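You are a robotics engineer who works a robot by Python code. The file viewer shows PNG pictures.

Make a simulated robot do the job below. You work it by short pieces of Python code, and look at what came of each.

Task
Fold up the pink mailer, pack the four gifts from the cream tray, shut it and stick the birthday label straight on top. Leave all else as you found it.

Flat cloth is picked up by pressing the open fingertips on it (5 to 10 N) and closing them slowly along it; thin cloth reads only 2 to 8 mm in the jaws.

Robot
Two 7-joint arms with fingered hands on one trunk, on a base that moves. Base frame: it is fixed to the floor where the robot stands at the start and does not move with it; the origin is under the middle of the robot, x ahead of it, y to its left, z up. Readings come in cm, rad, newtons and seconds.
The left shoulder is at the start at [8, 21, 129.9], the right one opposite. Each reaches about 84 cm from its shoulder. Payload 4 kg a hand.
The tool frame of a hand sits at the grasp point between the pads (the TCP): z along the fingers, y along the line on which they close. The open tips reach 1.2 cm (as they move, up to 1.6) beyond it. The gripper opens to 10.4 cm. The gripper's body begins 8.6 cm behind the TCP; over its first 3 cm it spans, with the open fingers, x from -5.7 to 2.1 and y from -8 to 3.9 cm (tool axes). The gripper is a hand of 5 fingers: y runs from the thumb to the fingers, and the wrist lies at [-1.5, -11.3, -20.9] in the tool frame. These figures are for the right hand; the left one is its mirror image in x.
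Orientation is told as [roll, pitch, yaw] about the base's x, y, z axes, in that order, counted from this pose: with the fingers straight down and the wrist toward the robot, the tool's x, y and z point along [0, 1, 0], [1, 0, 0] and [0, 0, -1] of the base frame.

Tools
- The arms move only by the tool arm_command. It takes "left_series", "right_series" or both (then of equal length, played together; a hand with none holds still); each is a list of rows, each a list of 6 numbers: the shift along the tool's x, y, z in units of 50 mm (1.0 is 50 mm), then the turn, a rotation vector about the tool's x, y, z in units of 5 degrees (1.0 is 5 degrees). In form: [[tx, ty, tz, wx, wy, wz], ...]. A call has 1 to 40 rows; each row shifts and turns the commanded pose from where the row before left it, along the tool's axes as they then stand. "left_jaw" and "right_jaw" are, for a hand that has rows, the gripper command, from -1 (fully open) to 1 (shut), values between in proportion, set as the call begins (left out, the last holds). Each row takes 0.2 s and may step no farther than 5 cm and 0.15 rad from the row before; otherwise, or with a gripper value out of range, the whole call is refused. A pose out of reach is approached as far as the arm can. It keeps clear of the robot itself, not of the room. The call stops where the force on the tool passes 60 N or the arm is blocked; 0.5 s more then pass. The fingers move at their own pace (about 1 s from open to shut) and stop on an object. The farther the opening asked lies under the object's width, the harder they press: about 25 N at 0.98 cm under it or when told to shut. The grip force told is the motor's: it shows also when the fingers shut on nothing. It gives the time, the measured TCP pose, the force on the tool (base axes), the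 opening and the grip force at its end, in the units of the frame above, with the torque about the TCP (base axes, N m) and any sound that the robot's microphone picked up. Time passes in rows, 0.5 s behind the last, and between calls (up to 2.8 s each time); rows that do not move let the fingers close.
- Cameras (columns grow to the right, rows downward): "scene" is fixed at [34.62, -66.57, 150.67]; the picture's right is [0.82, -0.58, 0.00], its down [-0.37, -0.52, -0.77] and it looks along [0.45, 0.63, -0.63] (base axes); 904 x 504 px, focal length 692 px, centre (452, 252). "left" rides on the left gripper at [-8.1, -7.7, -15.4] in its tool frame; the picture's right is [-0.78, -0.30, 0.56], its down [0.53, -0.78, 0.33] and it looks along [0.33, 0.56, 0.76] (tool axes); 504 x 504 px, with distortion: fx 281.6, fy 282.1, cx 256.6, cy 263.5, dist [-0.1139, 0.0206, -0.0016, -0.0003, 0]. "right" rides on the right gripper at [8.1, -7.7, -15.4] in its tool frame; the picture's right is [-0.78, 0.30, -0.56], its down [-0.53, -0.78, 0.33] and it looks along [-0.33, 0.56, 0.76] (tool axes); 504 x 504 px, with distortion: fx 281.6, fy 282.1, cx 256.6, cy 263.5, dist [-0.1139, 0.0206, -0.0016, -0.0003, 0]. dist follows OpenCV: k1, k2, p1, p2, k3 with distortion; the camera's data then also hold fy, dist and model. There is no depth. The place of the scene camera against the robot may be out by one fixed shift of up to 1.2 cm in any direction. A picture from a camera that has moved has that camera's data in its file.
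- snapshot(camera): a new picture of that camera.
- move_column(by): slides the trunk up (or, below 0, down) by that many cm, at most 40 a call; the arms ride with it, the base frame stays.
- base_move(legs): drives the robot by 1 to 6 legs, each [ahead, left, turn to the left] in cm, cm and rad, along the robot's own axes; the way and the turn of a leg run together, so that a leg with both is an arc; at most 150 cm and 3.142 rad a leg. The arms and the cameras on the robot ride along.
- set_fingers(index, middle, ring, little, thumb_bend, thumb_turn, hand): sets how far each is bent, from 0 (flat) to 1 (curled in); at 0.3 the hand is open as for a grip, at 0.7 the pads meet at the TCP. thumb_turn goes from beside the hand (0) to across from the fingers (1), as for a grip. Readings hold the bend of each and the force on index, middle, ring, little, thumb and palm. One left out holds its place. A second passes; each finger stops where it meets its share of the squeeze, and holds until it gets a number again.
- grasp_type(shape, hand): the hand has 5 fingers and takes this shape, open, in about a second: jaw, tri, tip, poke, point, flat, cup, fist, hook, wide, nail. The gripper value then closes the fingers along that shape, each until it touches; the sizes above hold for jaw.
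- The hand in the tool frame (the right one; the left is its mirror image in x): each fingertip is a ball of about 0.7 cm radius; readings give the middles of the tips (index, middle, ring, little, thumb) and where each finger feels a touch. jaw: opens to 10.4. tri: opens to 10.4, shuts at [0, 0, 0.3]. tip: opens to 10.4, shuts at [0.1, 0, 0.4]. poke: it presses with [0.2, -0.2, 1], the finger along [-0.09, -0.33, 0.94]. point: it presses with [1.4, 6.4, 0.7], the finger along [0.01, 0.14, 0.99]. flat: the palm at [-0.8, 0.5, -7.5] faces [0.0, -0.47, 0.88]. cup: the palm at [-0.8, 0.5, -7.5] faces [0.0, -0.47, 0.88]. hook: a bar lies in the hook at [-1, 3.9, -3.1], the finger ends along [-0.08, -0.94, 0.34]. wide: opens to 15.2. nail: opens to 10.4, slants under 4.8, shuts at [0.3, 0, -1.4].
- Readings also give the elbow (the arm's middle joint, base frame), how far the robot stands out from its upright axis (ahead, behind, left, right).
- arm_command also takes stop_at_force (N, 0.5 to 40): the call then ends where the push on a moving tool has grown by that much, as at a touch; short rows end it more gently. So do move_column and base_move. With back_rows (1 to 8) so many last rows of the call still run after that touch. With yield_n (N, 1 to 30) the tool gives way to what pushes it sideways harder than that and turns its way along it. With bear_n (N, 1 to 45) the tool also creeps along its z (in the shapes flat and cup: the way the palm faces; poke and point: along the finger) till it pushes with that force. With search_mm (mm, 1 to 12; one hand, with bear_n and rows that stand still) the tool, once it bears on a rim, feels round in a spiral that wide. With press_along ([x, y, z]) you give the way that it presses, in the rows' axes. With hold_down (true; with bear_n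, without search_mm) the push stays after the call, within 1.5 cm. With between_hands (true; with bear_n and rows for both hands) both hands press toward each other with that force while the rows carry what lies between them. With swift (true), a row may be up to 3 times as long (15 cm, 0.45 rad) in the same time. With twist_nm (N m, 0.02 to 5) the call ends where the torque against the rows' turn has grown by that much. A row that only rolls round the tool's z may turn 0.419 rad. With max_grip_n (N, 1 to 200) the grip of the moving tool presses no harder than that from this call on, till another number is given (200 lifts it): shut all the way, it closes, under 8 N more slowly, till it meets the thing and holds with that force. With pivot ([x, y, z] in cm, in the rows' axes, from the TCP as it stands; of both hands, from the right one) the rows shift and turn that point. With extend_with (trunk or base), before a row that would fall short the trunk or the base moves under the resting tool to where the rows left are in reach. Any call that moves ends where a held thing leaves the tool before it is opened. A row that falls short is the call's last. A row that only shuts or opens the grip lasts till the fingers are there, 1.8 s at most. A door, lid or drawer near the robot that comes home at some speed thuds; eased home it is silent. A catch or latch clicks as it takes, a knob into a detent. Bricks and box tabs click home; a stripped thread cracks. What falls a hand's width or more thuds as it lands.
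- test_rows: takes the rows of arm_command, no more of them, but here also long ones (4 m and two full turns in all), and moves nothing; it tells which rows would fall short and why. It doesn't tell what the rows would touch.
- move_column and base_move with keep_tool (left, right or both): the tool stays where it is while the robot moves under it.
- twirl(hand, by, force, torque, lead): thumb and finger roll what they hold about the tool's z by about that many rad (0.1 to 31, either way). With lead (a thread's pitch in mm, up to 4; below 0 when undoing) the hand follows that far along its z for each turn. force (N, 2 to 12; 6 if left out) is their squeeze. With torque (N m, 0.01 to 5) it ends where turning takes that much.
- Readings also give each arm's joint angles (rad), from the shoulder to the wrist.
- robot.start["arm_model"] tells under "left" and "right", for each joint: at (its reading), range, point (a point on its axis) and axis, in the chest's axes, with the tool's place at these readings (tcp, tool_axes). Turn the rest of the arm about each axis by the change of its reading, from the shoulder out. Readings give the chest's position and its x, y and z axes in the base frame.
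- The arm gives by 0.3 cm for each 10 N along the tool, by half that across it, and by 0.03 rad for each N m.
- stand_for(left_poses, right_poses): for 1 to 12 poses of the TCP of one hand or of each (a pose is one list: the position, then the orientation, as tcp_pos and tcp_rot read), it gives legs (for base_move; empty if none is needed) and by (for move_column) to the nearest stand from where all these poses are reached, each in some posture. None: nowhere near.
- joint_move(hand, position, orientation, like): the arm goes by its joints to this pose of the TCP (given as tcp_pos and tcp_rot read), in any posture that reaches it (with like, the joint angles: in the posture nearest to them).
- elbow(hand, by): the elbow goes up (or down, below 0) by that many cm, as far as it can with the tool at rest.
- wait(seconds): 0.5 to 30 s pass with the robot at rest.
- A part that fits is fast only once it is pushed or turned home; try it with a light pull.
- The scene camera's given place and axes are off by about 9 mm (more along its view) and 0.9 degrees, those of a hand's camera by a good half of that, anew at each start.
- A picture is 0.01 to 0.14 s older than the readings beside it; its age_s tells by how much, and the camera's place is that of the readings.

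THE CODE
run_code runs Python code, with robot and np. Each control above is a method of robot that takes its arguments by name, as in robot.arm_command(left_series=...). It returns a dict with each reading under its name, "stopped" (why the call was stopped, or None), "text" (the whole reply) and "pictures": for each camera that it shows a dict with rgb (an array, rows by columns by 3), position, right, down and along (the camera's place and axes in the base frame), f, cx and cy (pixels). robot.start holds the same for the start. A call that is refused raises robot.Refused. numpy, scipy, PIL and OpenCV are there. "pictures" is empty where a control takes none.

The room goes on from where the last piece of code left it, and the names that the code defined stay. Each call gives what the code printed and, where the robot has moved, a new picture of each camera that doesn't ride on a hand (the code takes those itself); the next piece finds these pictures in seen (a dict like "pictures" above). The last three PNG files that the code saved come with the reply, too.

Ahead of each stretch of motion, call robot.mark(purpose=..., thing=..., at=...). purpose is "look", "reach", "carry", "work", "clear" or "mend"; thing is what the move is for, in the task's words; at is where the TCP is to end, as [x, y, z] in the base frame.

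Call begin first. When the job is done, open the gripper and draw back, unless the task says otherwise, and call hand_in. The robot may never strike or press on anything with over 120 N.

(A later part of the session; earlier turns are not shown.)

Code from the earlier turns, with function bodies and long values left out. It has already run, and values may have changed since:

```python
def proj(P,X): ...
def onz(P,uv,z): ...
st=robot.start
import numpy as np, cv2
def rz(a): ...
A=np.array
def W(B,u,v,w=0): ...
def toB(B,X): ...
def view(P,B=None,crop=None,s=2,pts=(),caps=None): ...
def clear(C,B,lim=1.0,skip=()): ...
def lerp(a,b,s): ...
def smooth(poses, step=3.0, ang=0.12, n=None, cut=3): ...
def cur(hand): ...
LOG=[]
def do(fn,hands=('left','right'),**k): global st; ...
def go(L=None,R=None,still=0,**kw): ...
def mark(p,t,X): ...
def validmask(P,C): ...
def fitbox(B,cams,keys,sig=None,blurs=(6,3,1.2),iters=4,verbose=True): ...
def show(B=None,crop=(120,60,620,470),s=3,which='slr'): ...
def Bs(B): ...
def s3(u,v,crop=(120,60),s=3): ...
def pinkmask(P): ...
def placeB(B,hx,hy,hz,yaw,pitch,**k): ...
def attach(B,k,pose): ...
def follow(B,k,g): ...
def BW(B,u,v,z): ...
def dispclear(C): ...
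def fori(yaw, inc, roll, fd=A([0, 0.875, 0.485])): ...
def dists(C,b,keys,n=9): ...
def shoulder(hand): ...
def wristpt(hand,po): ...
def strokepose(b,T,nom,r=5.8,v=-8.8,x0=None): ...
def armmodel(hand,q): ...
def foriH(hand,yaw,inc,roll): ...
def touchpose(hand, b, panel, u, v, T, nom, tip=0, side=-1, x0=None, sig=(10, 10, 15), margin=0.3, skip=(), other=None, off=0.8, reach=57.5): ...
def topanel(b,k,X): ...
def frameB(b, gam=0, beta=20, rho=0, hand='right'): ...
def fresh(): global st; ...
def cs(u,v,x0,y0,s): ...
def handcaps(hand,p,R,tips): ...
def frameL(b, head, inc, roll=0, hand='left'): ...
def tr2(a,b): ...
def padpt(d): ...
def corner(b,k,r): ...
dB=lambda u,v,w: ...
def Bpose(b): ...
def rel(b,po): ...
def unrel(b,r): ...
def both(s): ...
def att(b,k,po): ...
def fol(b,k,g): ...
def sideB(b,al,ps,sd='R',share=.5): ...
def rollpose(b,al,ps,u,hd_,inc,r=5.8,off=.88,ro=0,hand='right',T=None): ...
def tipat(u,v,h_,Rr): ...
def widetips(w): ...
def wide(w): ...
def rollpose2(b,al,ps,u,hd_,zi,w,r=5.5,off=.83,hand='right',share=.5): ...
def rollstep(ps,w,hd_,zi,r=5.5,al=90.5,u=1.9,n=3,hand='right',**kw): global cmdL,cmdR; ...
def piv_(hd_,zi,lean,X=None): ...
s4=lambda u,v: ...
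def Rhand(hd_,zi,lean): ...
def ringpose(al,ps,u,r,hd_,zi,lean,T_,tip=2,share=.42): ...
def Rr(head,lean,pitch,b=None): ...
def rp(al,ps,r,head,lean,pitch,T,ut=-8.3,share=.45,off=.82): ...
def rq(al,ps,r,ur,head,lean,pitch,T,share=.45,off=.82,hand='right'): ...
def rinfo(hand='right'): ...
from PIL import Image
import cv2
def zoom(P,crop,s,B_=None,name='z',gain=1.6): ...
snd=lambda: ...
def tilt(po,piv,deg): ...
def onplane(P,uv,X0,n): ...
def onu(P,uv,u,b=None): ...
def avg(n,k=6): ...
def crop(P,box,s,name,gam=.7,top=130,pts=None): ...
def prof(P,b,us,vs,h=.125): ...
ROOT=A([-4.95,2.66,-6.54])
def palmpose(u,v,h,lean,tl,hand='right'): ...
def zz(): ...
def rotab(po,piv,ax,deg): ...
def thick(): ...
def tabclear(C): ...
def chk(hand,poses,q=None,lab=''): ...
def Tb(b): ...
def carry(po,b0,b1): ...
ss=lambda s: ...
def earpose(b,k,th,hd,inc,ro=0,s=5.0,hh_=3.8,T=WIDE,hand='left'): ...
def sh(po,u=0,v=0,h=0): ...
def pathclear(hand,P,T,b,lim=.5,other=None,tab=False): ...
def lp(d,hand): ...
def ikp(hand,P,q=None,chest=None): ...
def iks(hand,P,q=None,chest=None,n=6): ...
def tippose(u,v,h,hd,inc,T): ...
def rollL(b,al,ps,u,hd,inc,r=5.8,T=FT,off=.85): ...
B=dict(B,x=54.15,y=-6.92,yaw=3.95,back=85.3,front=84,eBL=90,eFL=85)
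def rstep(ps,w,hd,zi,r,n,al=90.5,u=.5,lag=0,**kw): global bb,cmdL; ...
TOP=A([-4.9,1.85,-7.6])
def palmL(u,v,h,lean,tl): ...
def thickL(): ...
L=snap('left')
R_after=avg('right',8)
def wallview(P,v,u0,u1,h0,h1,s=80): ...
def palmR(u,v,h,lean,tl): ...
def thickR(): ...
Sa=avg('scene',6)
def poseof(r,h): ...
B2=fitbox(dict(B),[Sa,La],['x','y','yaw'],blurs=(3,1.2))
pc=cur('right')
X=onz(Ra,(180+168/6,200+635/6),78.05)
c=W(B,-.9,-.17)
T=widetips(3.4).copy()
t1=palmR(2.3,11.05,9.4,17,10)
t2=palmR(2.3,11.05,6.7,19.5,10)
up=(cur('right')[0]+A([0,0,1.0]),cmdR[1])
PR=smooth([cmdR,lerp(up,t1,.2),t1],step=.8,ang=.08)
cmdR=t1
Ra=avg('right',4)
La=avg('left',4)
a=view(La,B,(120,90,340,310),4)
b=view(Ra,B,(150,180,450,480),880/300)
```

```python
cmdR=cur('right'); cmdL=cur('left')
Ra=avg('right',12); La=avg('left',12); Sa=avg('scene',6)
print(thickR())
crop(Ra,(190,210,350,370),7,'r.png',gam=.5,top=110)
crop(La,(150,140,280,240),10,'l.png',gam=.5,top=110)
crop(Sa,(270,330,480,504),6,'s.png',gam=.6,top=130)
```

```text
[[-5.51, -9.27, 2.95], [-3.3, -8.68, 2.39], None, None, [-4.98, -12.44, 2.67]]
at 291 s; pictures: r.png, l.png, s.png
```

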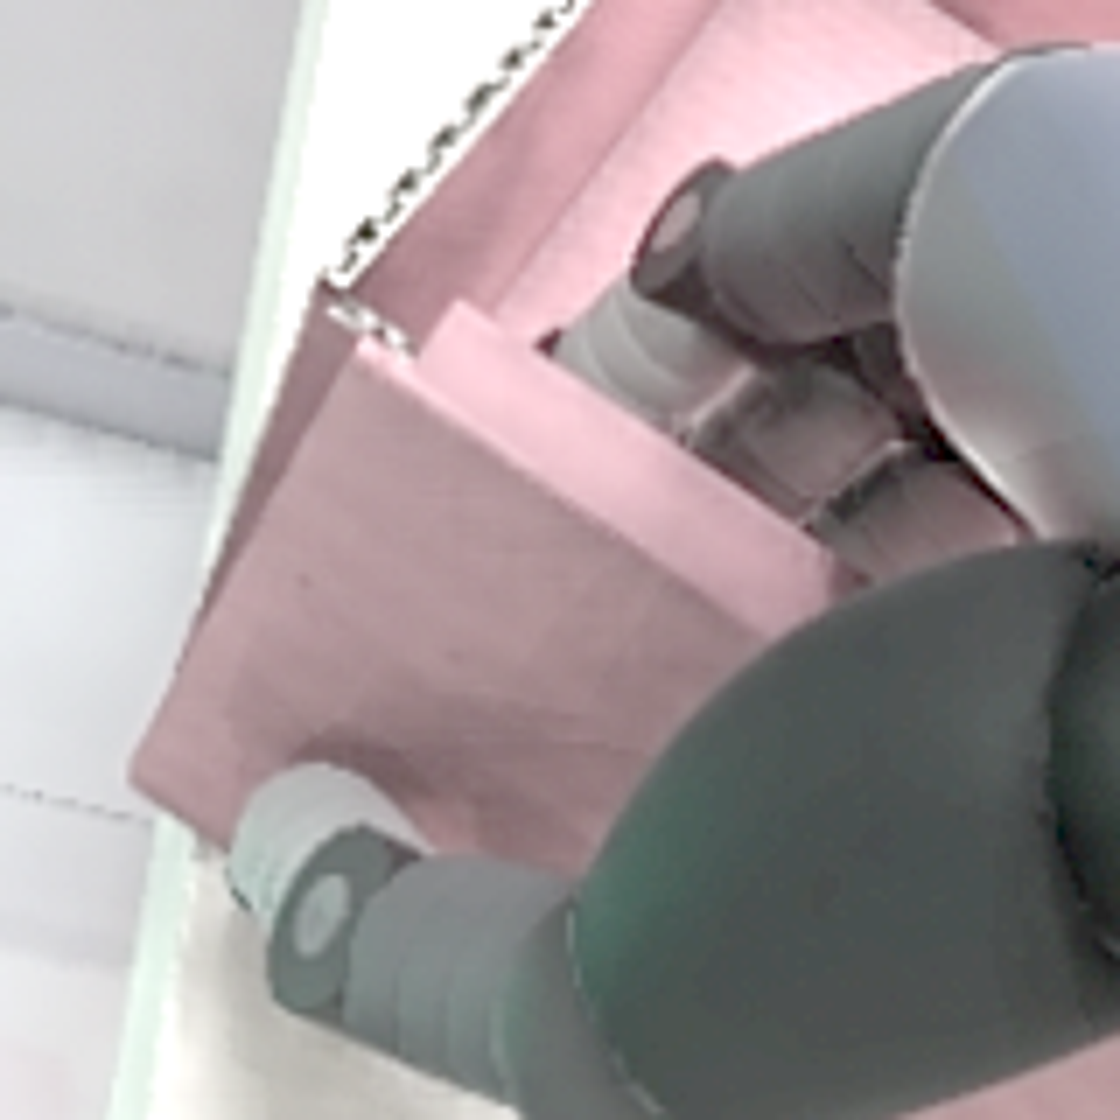

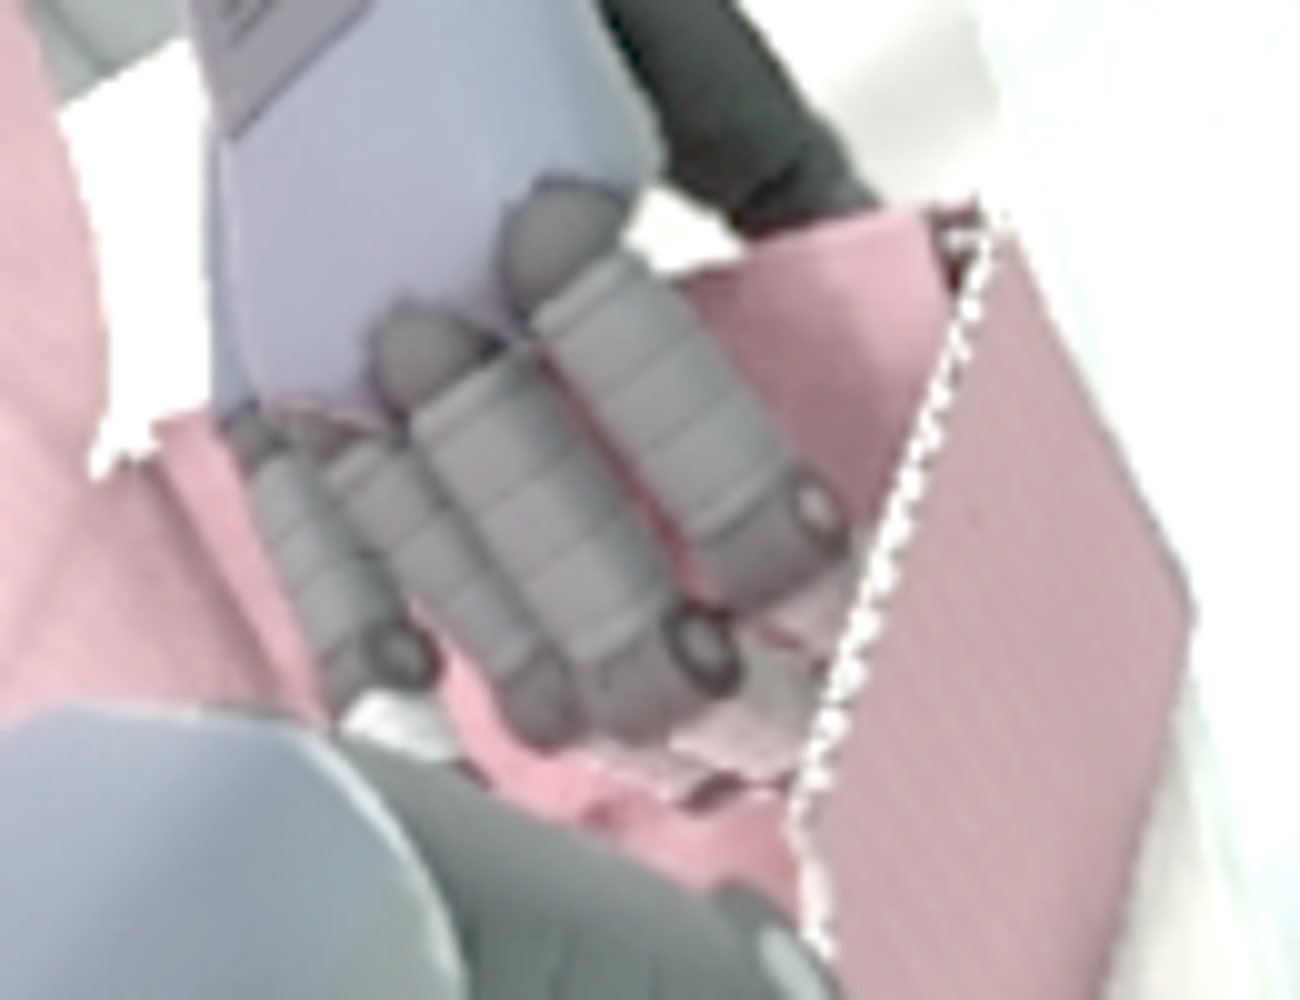

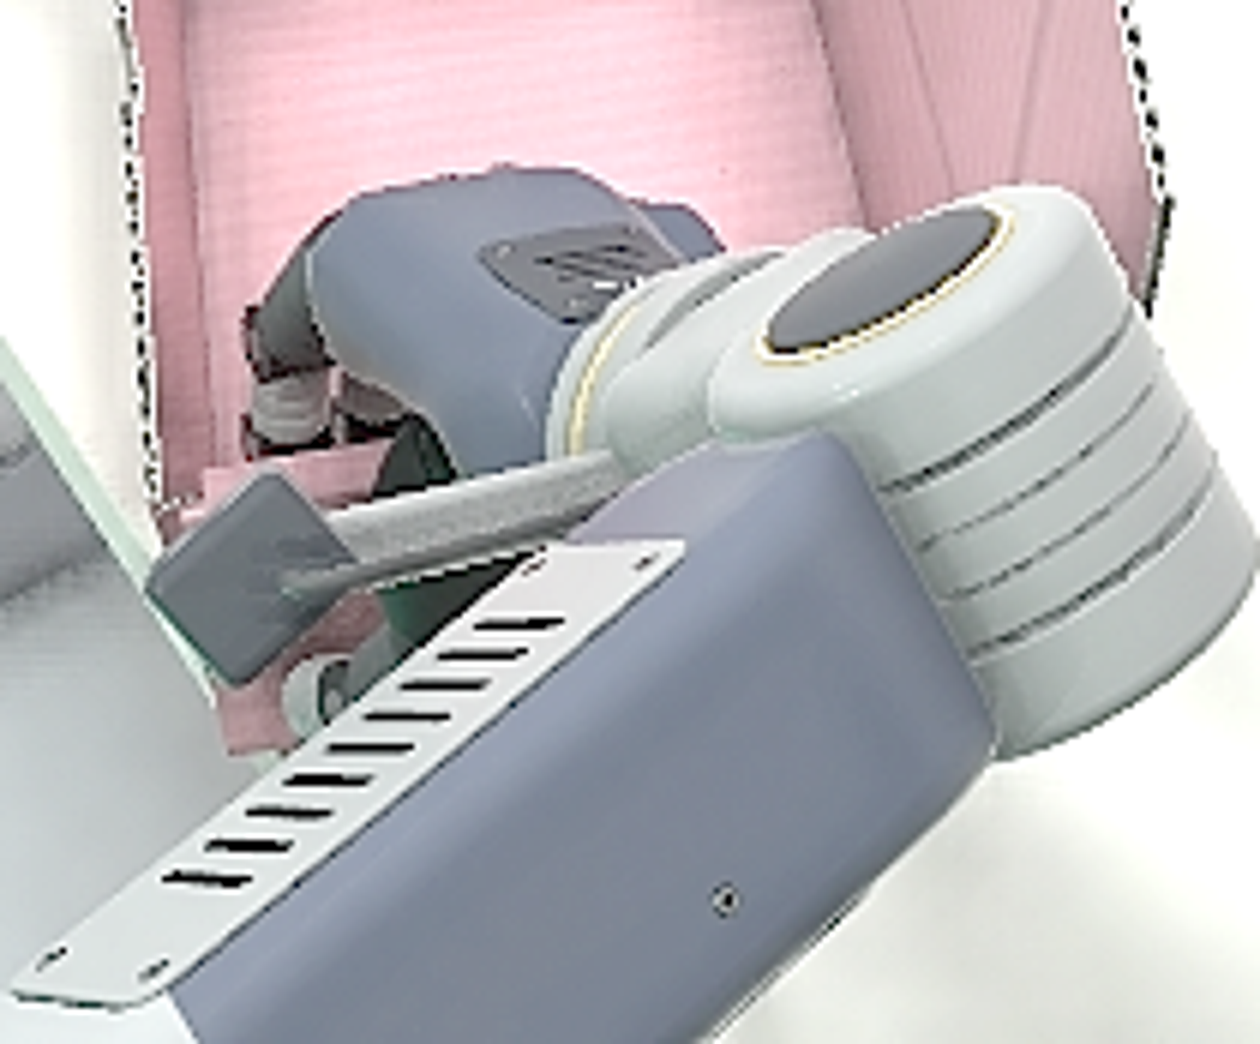

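```python
for i in (77,81,83,84,85,86,87,88,89,90,92,93,94):
    r=LOG[i][2]; p,R=poseof(r,'right')
    print(i,np.round(np.degrees(r['right_tcp_rot']),1),r['right_touch'][3],r['right_bend'][3],r['right_fingertips'][3],r['right_mean force'] if 'right_mean force' in r else None,r['right_wrist_torque'])
for i in (111,115):
    r=LOG[i][2]; print(i,np.round(np.degrees(r['left_tcp_rot']),1),r['left_touch'][3],r['left_bend'][3],r['left_fingertips'][3],r['left_mean force'],r['left_wrist_torque'])
print(ROOT,TOP)
for c in handcaps('right',A([0,0,0.]),np.eye(3),A(st['right_fingertips'])): print(c[0],np.round(c[1],1),np.round(c[2],1),c[3])
```

```text
77 [-0.7 -8.8 94.4] [-4.77, 2.3, -6.18] 0.52 [-4.26, 3.28, -1.23] [-0.43, -2.72, 21.73] [-0.13, -0.43, 0.28]
81 [ 13.5 -15.4  92.4] [-4.96, 2.01, -7.38] 0.13 [-5.09, 6.9, -2.79] [-0.64, 0.77, 6.56] [-0.03, -0.39, 0.09]
83 [ 12.6 -13.9  93.5] [-5.0, 2.07, -7.2] 0.14 [-4.97, 6.86, -2.86] [-0.29, 0.35, 2.91] [-0.08, -0.23, 0.13]
84 [ 14.1 -14.   93. ] [-4.97, 1.87, -7.64] 0.14 [-4.97, 6.86, -2.86] [3.09, 3.18, 18.6] [-0.27, -1.08, 0.3]
85 [ 14.  -13.8  93.2] [-4.89, 1.86, -7.62] 0.14 [-4.97, 6.86, -2.86] [2.94, 0.71, 17.89] [-0.36, -1.11, 0.45]
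86 [ 14.5 -13.7  93.3] [-4.86, 1.86, -7.55] 0.14 [-4.97, 6.86, -2.86] None [-0.44, -1.68, 0.62]
87 [ 14.6 -13.8  93.1] [-4.93, 1.89, -7.66] 0.14 [-4.97, 6.86, -2.86] [0.98, 0.83, 26.0] [-0.45, -1.74, 0.55]
88 [ 14.8 -14.   92.9] [-4.87, 1.77, -7.59] 0.14 [-4.97, 6.86, -2.86] [1.18, 1.81, 25.54] [-0.25, -1.51, 0.43]
89 [ 14.7 -14.1  93.2] [-4.88, 1.8, -7.59] 0.14 [-4.97, 6.86, -2.86] [1.75, 3.22, 24.13] [-0.25, -1.52, 0.51]
90 [ 15.6 -14.   92.9] [-4.88, 1.69, -7.74] 0.14 [-4.97, 6.86, -2.86] [0.58, 1.74, 35.7] [-0.25, -2.33, 0.37]
92 [ 16.2 -14.3  92.8] [-4.86, 1.65, -7.75] 0.15 [-4.97, 6.86, -2.86] [0.3, 4.36, 36.26] [-0.12, -2.33, 0.37]
93 [ 15.5 -13.5  93.3] [-4.88, 1.86, -7.71] 0.14 [-4.97, 6.86, -2.86] [0.58, 2.25, 35.82] [-0.42, -2.49, 0.62]
94 [ 15.6 -13.5  93. ] [-5.03, 1.9, -7.35] 0.14 [-4.97, 6.86, -2.86] None [-0.29, -0.34, 0.33]
111 [-18.4 -10.1 -82.3] [4.99, 1.7, -7.54] 0.09 [4.93, 7.08, -3.0] [2.25, -8.91, 18.1] [-0.13, -0.63, -0.21]
115 [-18.4  -9.7 -81.9] [5.06, 1.77, -7.52] 0.13 [4.84, 6.97, -2.82] [0.97, -4.17, 19.68] [0.03, -0.5, -0.16]
[-4.95  2.66 -6.54] [-4.9   1.85 -7.6 ]
idx1 [ 1.   1.5 -7. ] [ 0.8  4.4 -3.9] 0.95
idx2 [ 0.8  4.4 -3.9] [ 0.7  3.8 -1.3] 0.85
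idx3 [ 0.7  3.8 -1.3] [0.6 2.3 0.2] 0.72
mid1 [-1.   2.  -6.8] [-1.2  5.  -3.6] 0.95
mid2 [-1.2  5.  -3.6] [-1.3  4.1 -1.1] 0.85
mid3 [-1.3  4.1 -1.1] [-1.4  2.2  0.2] 0.72
ring1 [-2.9  1.5 -7. ] [-2.8  4.4 -3.8] 0.95
ring2 [-2.8  4.4 -3.8] [-2.7  3.6 -1.3] 0.85
ring3 [-2.7  3.6 -1.3] [-2.7  2.   0.1] 0.72
lit1 [-4.7  0.4 -7.4] [-4.8  3.9 -5.8] 0.95
lit2 [-4.8  3.9 -5.8] [-4.8  6.  -4.1] 0.85
lit3 [-4.8  6.  -4.1] [-4.8  6.9 -2.9] 0.72
thumb1 [ 0.3 -2.3 -9.3] [ 0.7 -3.9 -4.8] 1.35
thumb2 [ 0.7 -3.9 -4.8] [ 0.9 -3.2 -1.5] 1.0
thumb3 [ 0.9 -3.2 -1.5] [ 1.1 -2.1  0.2] 0.78
palm [ 0.7  1.5 -8.4] [ -0.   -4.3 -11.6] 1.6
palm [-1.7  1.5 -8.4] [ -1.7  -4.3 -11.6] 1.6
palm [-4.2  1.5 -8.4] [ -3.4  -4.3 -11.6] 1.6
wrist [ -1.5  -5.8 -13.6] [ -1.5 -11.3 -20.9] 4.2
cam [  8.1  -8.2 -16.4] [  5.   -8.2 -16.8] 2.4
at 291 s; pictures: none, as the robot has not moved
```

```python
c=W(B,.35,-.6); B.update(x=c[0],y=c[1])
R_open=Ra
t1=palmR(2.3,11.1,9.2,17,10); t2=palmR(2.3,11.1,7.0,19.5,10)
PR=smooth([cmdR,t1],step=.8,ang=.07)+[lerp(t1,t2,t) for t in np.linspace(0,1,8)[1:]]
print(len(PR),np.round(toB(B,cmdR[0]),2),np.round(toB(B,t1[0]),2))
mark('mend','pink mailer: right inner wall tabs',t2[0])
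s=go(R=PR,still=2); cmdR=t2 if not s['stopped'] else cur('right')
print(thickR()); rinfo('right'); snd()
Ra=avg('right',8); La=avg('left',8)
crop(Ra,(190,210,350,370),6,'r.png',gam=.5,top=110)
crop(La,(150,140,280,240),9,'l.png',gam=.5,top=110)
```

```text
15 [ -4.67 -10.19   2.86] [ -4.69 -11.52   3.19]
t 294.9 stopped: None
  right p [51.63, -18.81, 80.03] rpy [17.9 -9.3 62.1] F [1.1, -0.8, 13.8] w 2.15 ff [0.0, 0.0, 0.8, 0.0, 3.0, 12.3] elb [23.43, -45.08, 99.12] q [ 0.99  1.15 -1.52  1.27  1.99 -1.19 -0.92]
  > left_mean force: [-0.3, -0.09, 0.01]
  > right_mean force: [0.32, -0.77, 13.99]
  > right_touch: [-, -, [-2.4, 1.86, -0.05], -, [1.38, -0.72, -0.16]]
  > right joints allow a turn about the tool's z of: [3.84, -1.396]
  err right [ 0.17 -0.1   0.58] 2.1
[None, None, [-2.35, -9.73, 1.5], None, [-6.07, -12.27, 2.33]]
right tips [[0.61, 2.25, 0.22], [-1.42, 1.97, 0.18], [-2.7, 1.9, -0.16], [-4.92, 6.91, -2.86], [1.51, -1.41, -0.22]] ff [0.0, 0.0, 0.8, 0.0, 3.0, 12.3] grip 8.0
  box [[-5.3, -9.3, 2.2], [-3.3, -9.6, 1.6], [-2.0, -9.7, 1.5], [1.2, -5.3, 4.2], [-6.2, -13.0, 2.3]] [ -4.76 -11.54   1.88]
[]
at 295 s; pictures: scene, r.png, l.png
```

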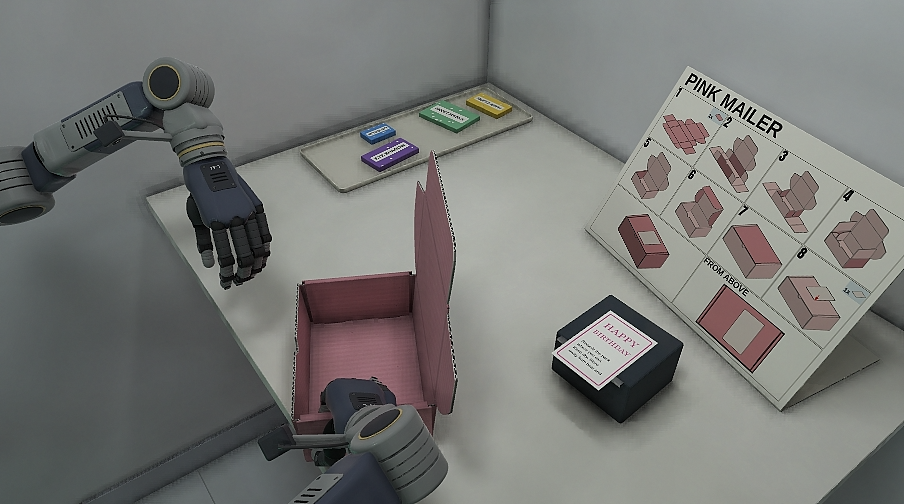

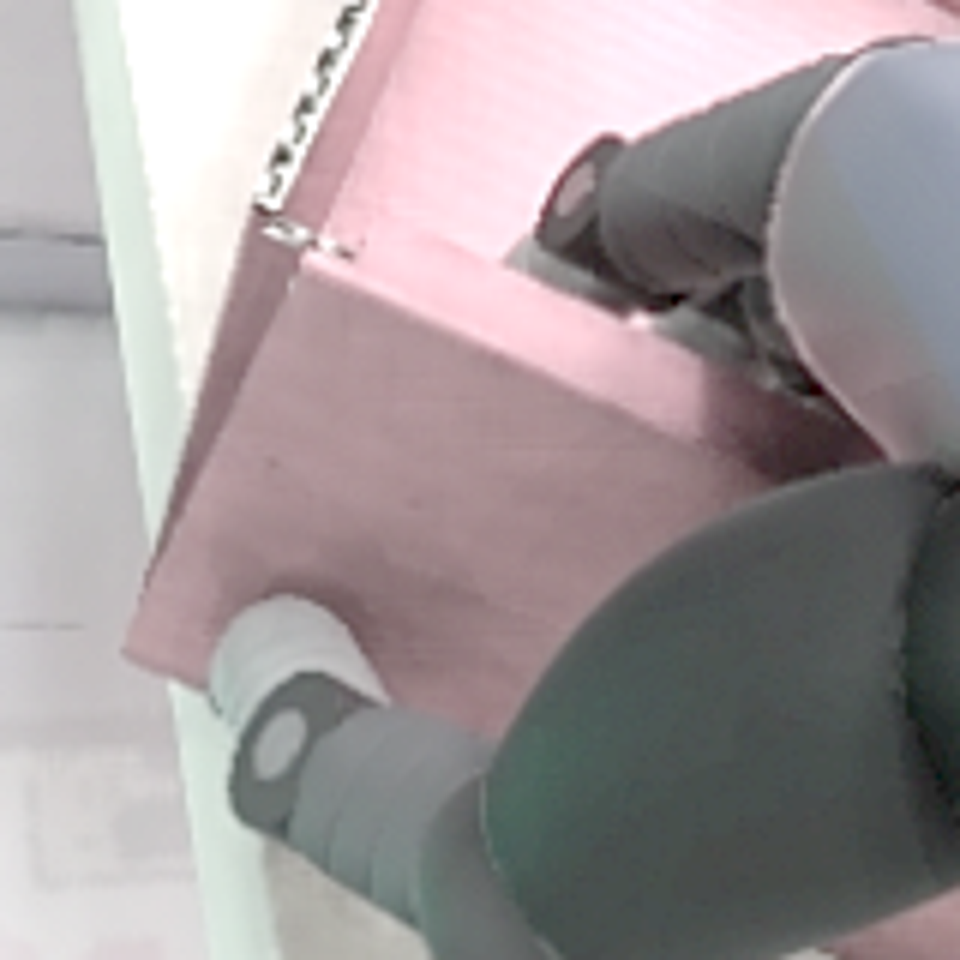

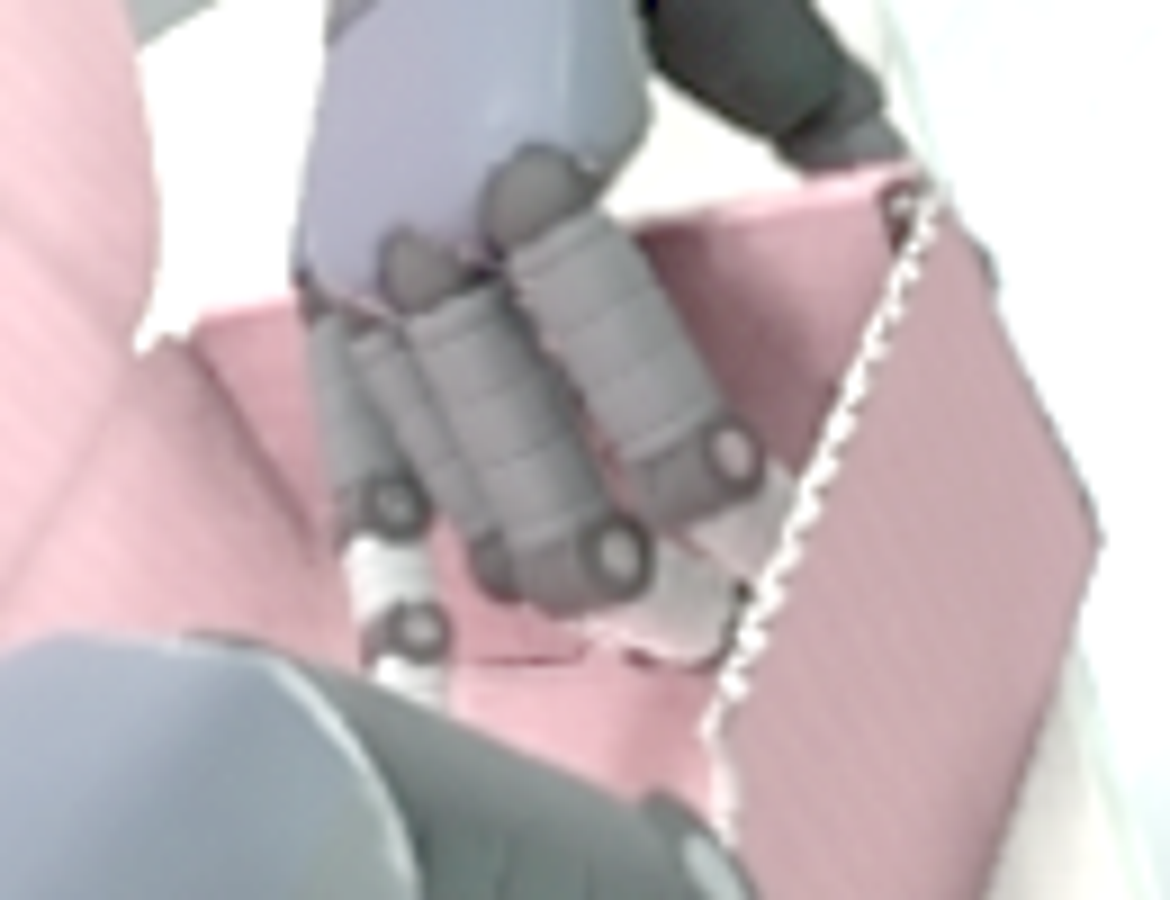

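```python
print(st['right_bend'])
f=lambda x,y,z: onz(Ra,(190+x/6-.5,210+y/6-.5),78.15+z)
for n,(x,y,z) in dict(outer_top_front=(300,262,7.95),outer_top_2=(700,447,7.95),inner_top=(500,262,8.0),inner_top2=(700,355,8.0),bot_front=(120,655,-.13),bot2=(205,690,-.13),fw1=(258,205,7.75),fw2=(365,0,7.75)).items():
    X=f(x,y,z); print(n,np.round(X,2),np.round(toB(B,X),2))
Sa=avg('scene',4)
B2=fitbox(dict(B,yaw=-29,x=B['x']+.6,y=B['y']-.8),[Sa,La],['x','y','yaw'],blurs=(3,1.2))
a=view(La,B2,(120,90,340,310),4); b=view(Ra,B2,(150,100,504,454),880/354); c_=view(Sa,B2,(250,120,520,480),2.5)
Image.fromarray(np.hstack([a,b[:880]])).save('v.png'); Image.fromarray(c_).save('s.png')
```

```text
[0.61, 0.61, 0.61, 0.11, 0.57, 0.93]
outer_top_front [ 48.55 -18.15  86.1 ] [ -7.84 -12.22   7.95]
outer_top_2 [ 51.91 -19.96  86.1 ] [ -4.03 -12.47   7.95]
inner_top [ 50.45 -18.04  86.15] [ -6.15 -11.34   8.  ]
inner_top2 [ 52.22 -18.99  86.15] [ -4.15 -11.46   8.  ]
bot_front [ 48.75 -17.77  78.02] [ -7.81 -11.79  -0.13]
bot2 [ 49.75 -18.28  78.02] [ -6.68 -11.83  -0.13]
fw1 [ 48.36 -17.35  85.9 ] [ -8.34 -11.58   7.75]
fw2 [ 49.96 -14.45  85.9 ] [-8.09 -8.27  7.75]
fit {'x': (61.16, 0.03), 'y': (-11.43, 0.05), 'yaw': (-28.03, 0.13)} res 74.3
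at 295 s; pictures: v.png, s.png
```

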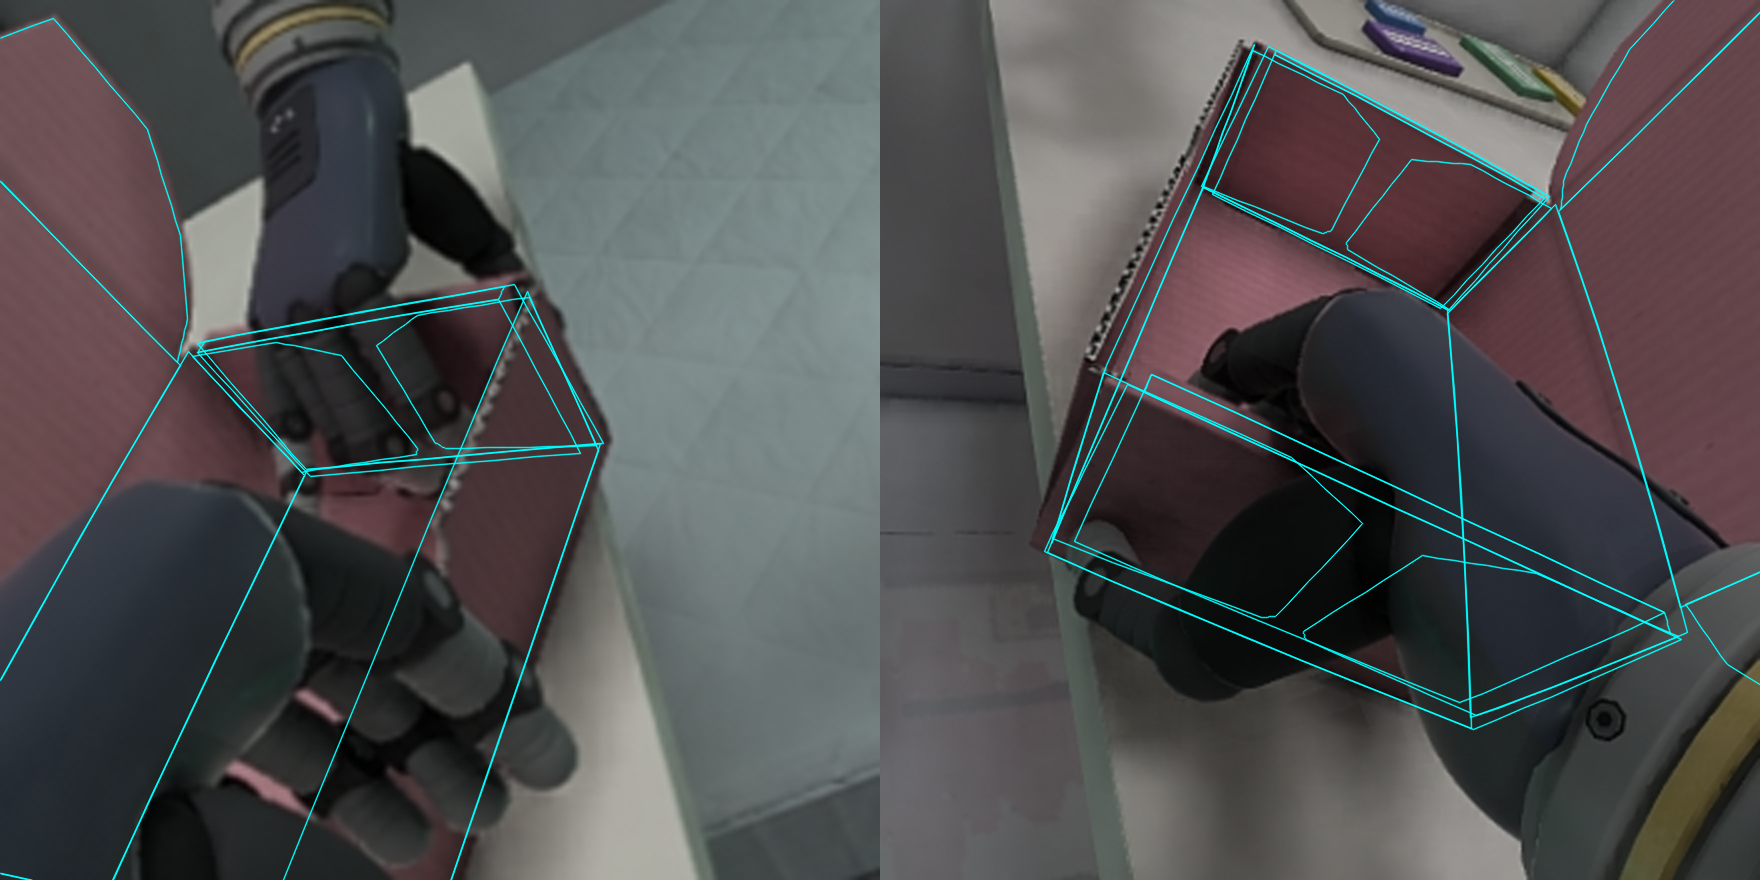

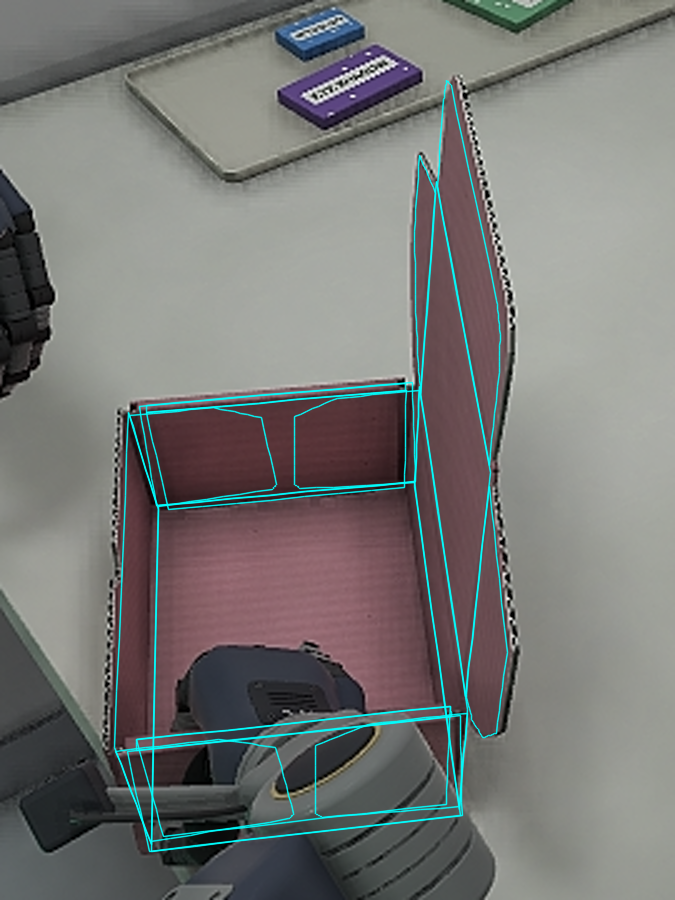

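```python
Bn=dict(B,x=61.0,y=-11.35,yaw=-28.2)
def topview(P,b,side,h=8.0,u0=-9,u1=-3,v0=9.5,v1=13.5,s=100):
    us=u0+(np.arange(int((u1-u0)*s))+.5)/s; vs=v0+(np.arange(int((v1-v0)*s))+.5)/s
    U,V=np.meshgrid(us,vs); X=A([b['x'],b['y'],b['z']])+np.stack([U.ravel(),side*V.ravel(),np.full(U.size,h)],1)@rz(b['yaw']).T
    uv=proj(P,X).astype(np.float32)
    o=cv2.remap(P['rgb'],uv[:,0].reshape(U.shape),uv[:,1].reshape(U.shape),cv2.INTER_CUBIC)
    o=np.ascontiguousarray(np.clip(255*(o.astype(float)/150)**.8,0,255).astype(np.uint8))
    for v in np.arange(v0,v1,.5):
        y=int((v-v0)*s); cv2.line(o,(0,y),(15,y),(255,255,0),1); cv2.putText(o,str(v),(17,y+4),0,.45,(255,255,0),1)
    c=toB(b,A(P['position'])); print(np.round(c,1),'elev',np.degrees(np.arctan2(c[2]-h,abs(c[1])-11.3)).round(0))
    return o
Bl=dict(B,x=54.1,y=-6.65,yaw=3.6)
ims=[topview(L,Bl,1),topview(Ra,Bn,-1),topview(R_open,dict(B),-1),topview(R_after,Bl,-1)]
Image.fromarray(np.vstack([np.hstack(ims[:2]),np.hstack(ims[2:])])).save('cmp.png')
```

```text
[-8.7 21.1 18.7] elev 47.0
[ -7.8 -21.8  18.3] elev 44.0
[ -5.4 -21.5  19.1] elev 47.0
[ -8.7 -11.6  17.4] elev 88.0
at 295 s; pictures: cmp.png
```

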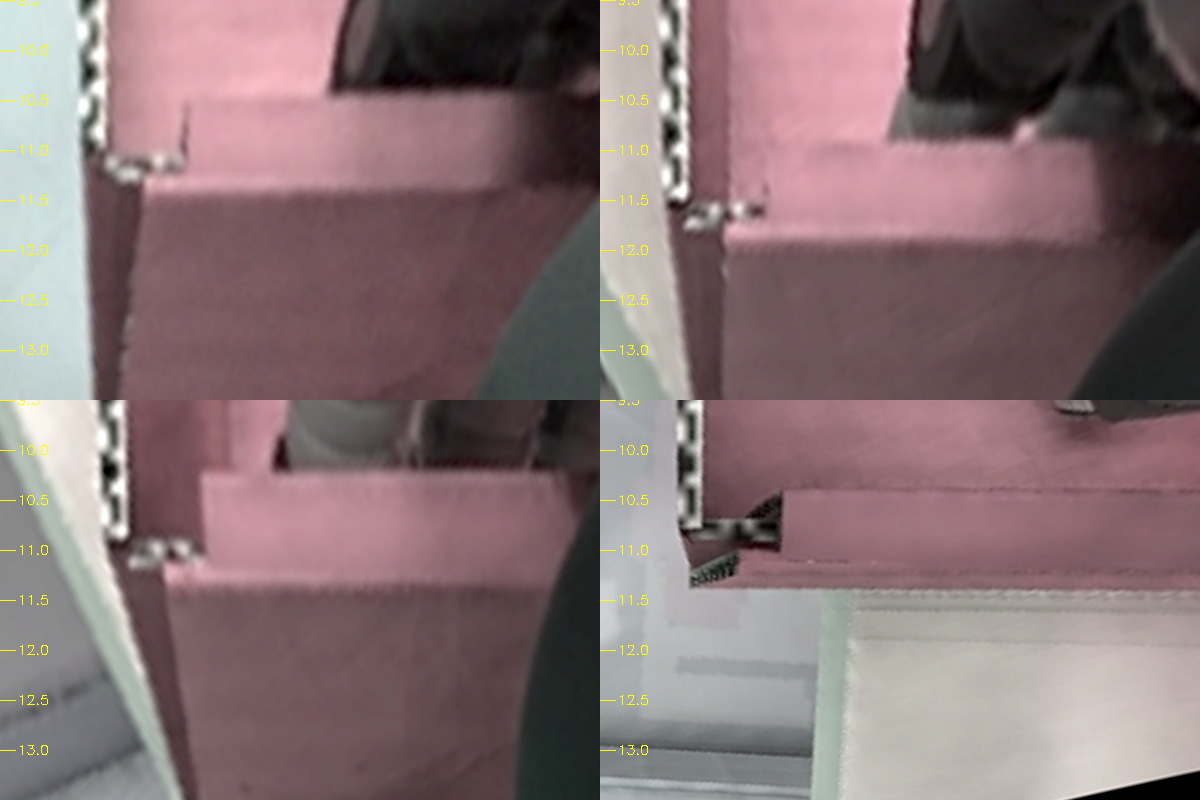

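```python
print(st['right_wrist_torque'])
s=do('set_fingers',hands=('right',),hand='right',index=.54,middle=.54,ring=.54)
print(thickR()); rinfo('right')
t3=palmR(2.3,11.1,5.5,22.5,10)
PR=[lerp(cmdR,t3,t) for t in np.linspace(0,1,8)]
s=go(R=PR,still=2); cmdR=t3 if not s['stopped'] else cur('right')
print(thickR()); rinfo('right'); snd(); print(st['right_wrist_torque'])
R_prev=Ra; Ra=avg('right',8); La=avg('left',8)
Image.fromarray(np.hstack([topview(R_prev,Bn,-1),topview(Ra,Bn,-1)])).save('cmp.png')
crop(La,(150,140,280,240),9,'l.png',gam=.5,top=110)
```

```text
[-0.51, -0.66, 0.21]
t 296.1 stopped: None
  right p [51.63, -18.83, 80.03] rpy [17.9 -9.3 62.1] F [0.5, -1.4, 13.8] w 2.78 ff [0.0, 0.3, 0.0, 0.1, 2.8, 12.1] elb [23.34, -45.02, 99.05] q [ 1.    1.15 -1.52  1.27  1.99 -1.19 -0.92]
  > left_mean force: [0.18, -0.17, 0.13]
  > right_mean force: [0.1, -0.96, 14.0]
  > right_touch: [-, -, -, -, [1.41, -0.71, -0.23]]
[None, None, None, None, [-6.07, -12.29, 2.41]]
right tips [[0.66, 2.87, 0.4], [-1.06, 2.81, 0.41], [-2.6, 2.99, 0.02], [-4.92, 6.91, -2.86], [1.51, -1.41, -0.22]] ff [0.0, 0.3, 0.0, 0.1, 2.8, 12.1] grip 7.7
  box [[-5.3, -8.7, 2.2], [-3.7, -8.7, 1.6], [-2.1, -8.6, 1.6], [1.2, -5.3, 4.2], [-6.2, -13.0, 2.3]] [ -4.75 -11.56   1.88]
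t 298.0 stopped: None
  right p [51.62, -18.77, 79.86] rpy [18.2 -9.3 61.7] F [-0.2, 0.5, 32.6] w 2.83 ff [0.1, 0.1, 0.0, 0.1, 3.3, 29.9] elb [23.45, -45.05, 99.19] q [ 0.99  1.14 -1.51  1.25  1.98 -1.2  -0.93]
  > left_mean force: [0.17, -0.1, 0.17]
  > right_mean force: [0.27, -0.24, 32.37]
  > right_touch: [-, -, -, -, [1.37, -0.81, -0.19]]
  > right joints allow a turn about the tool's z of: [3.665, -1.222]
  err right [ 0.42 -0.18  1.52] 4.7
[None, None, None, None, [-6.08, -12.32, 2.18]]
right tips [[0.66, 2.87, 0.4], [-1.06, 2.81, 0.41], [-2.6, 2.99, 0.02], [-4.81, 6.92, -2.84], [1.49, -1.37, -0.2]] ff [0.1, 0.1, 0.0, 0.1, 3.3, 29.9] grip 16.1
  box [[-5.3, -8.6, 2.0], [-3.7, -8.7, 1.5], [-2.1, -8.6, 1.4], [1.1, -5.2, 4.0], [-6.2, -12.9, 2.1]] [ -4.78 -11.51   1.71]
[]
[-1.29, -1.79, 0.24]
[ -7.8 -21.8  18.3] elev 44.0
[ -7.7 -21.8  18. ] elev 44.0
at 298 s; pictures: scene, cmp.png, l.png
```

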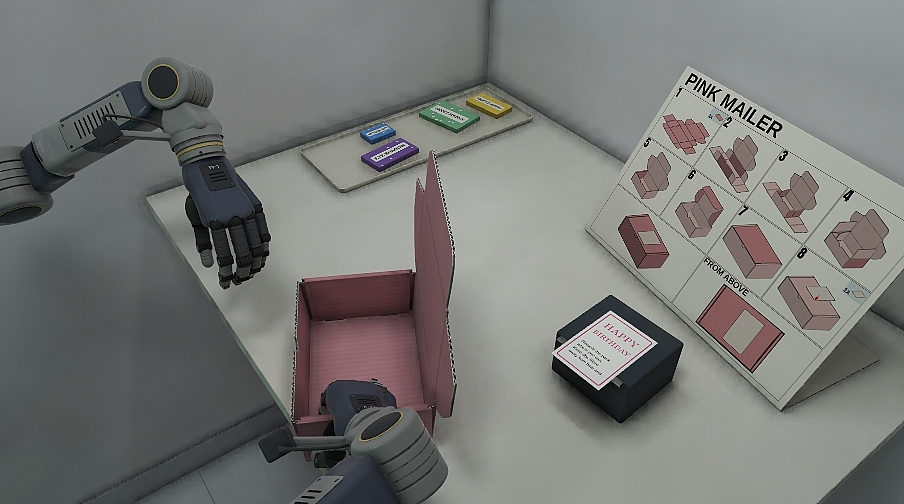

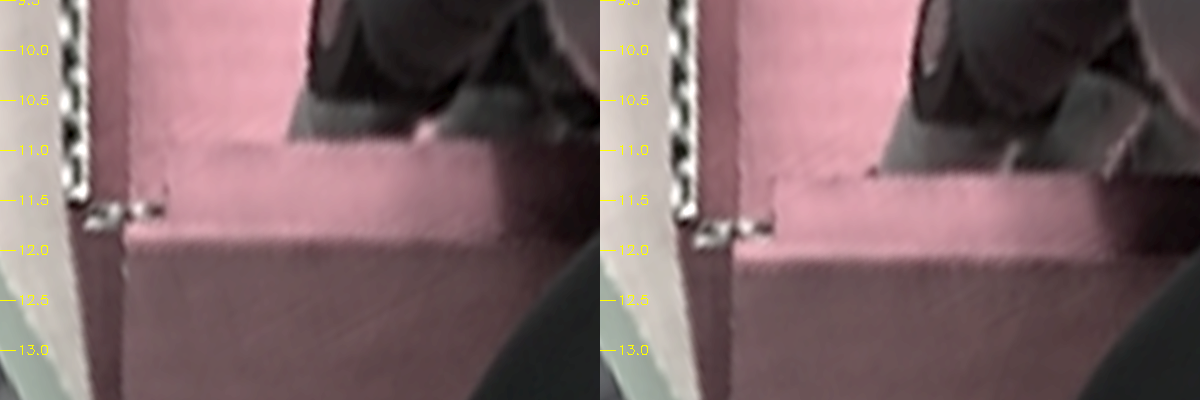

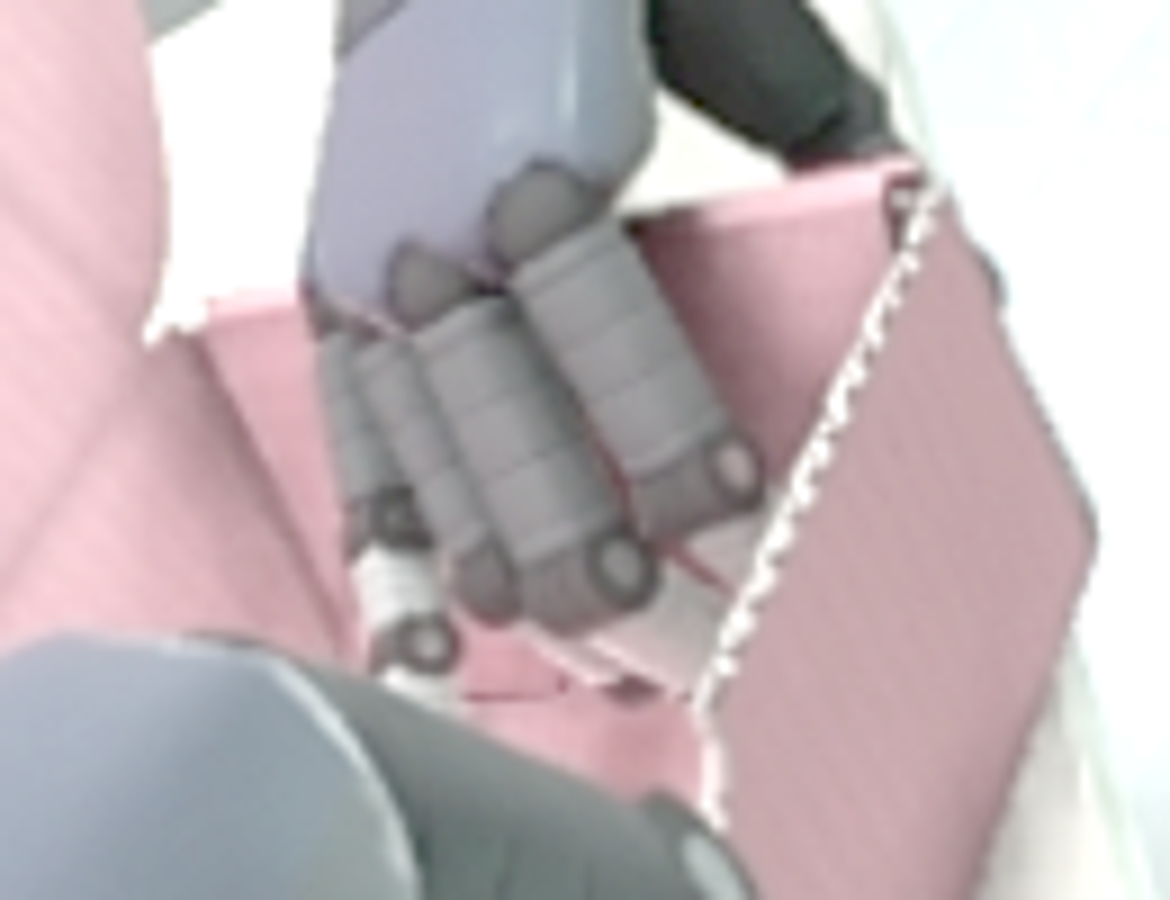

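```python
t4=palmR(2.3,11.1,4.4,24.5,10)
PR=[lerp(cmdR,t4,t) for t in np.linspace(0,1,6)]
s=go(R=PR,still=2); cmdR=t4 if not s['stopped'] else cur('right')
print(thickR()); rinfo('right'); snd(); print(st['right_wrist_torque'])
R_prev=Ra; Ra=avg('right',8); La=avg('left',8)
Image.fromarray(np.hstack([topview(R_prev,Bn,-1),topview(Ra,Bn,-1)])).save('cmp.png')
crop(La,(150,140,280,240),9,'l.png',gam=.5,top=110)
```

```text
t 299.9 stopped: None
  right p [51.72, -18.64, 79.78] rpy [19.  -9.6 62. ] F [2.4, 1.0, 46.1] w 2.97 ff [0.0, 3.5, 8.9, 0.0, 4.7, 33.3] elb [24.16, -44.51, 98.57] q [ 0.97  1.13 -1.51  1.22  2.   -1.22 -0.95]
  > left_mean force: [0.19, -0.26, -0.13]
  > right_mean force: [0.82, 0.43, 45.74]
  > right_touch: [-, [-1.58, 2.51, 1.11], [-3.04, 2.63, 0.71], -, [1.4, -1.06, -0.21]]
  > right joints allow a turn about the tool's z of: [3.665, -1.047]
  err right [ 0.68 -0.13  2.27] 6.0
[None, [-3.45, -8.69, 0.51], [-1.93, -8.64, 0.43], None, [-6.07, -12.42, 2.1]]
right tips [[0.66, 2.87, 0.4], [-1.21, 2.74, 0.42], [-2.65, 2.73, -0.04], [-4.81, 6.92, -2.84], [1.51, -1.62, -0.18]] ff [0.0, 3.5, 8.9, 0.0, 4.7, 33.3] grip 25.7
  box [[-5.3, -8.5, 1.9], [-3.6, -8.6, 1.3], [-2.1, -8.7, 1.3], [1.1, -5.1, 3.9], [-6.2, -13.0, 2.0]] [ -4.75 -11.35   1.63]
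[]
[-1.69, -2.17, 0.54]
[ -7.7 -21.8  18. ] elev 44.0
[ -7.4 -21.7  17.7] elev 43.0
at 300 s; pictures: scene, cmp.png, l.png
```

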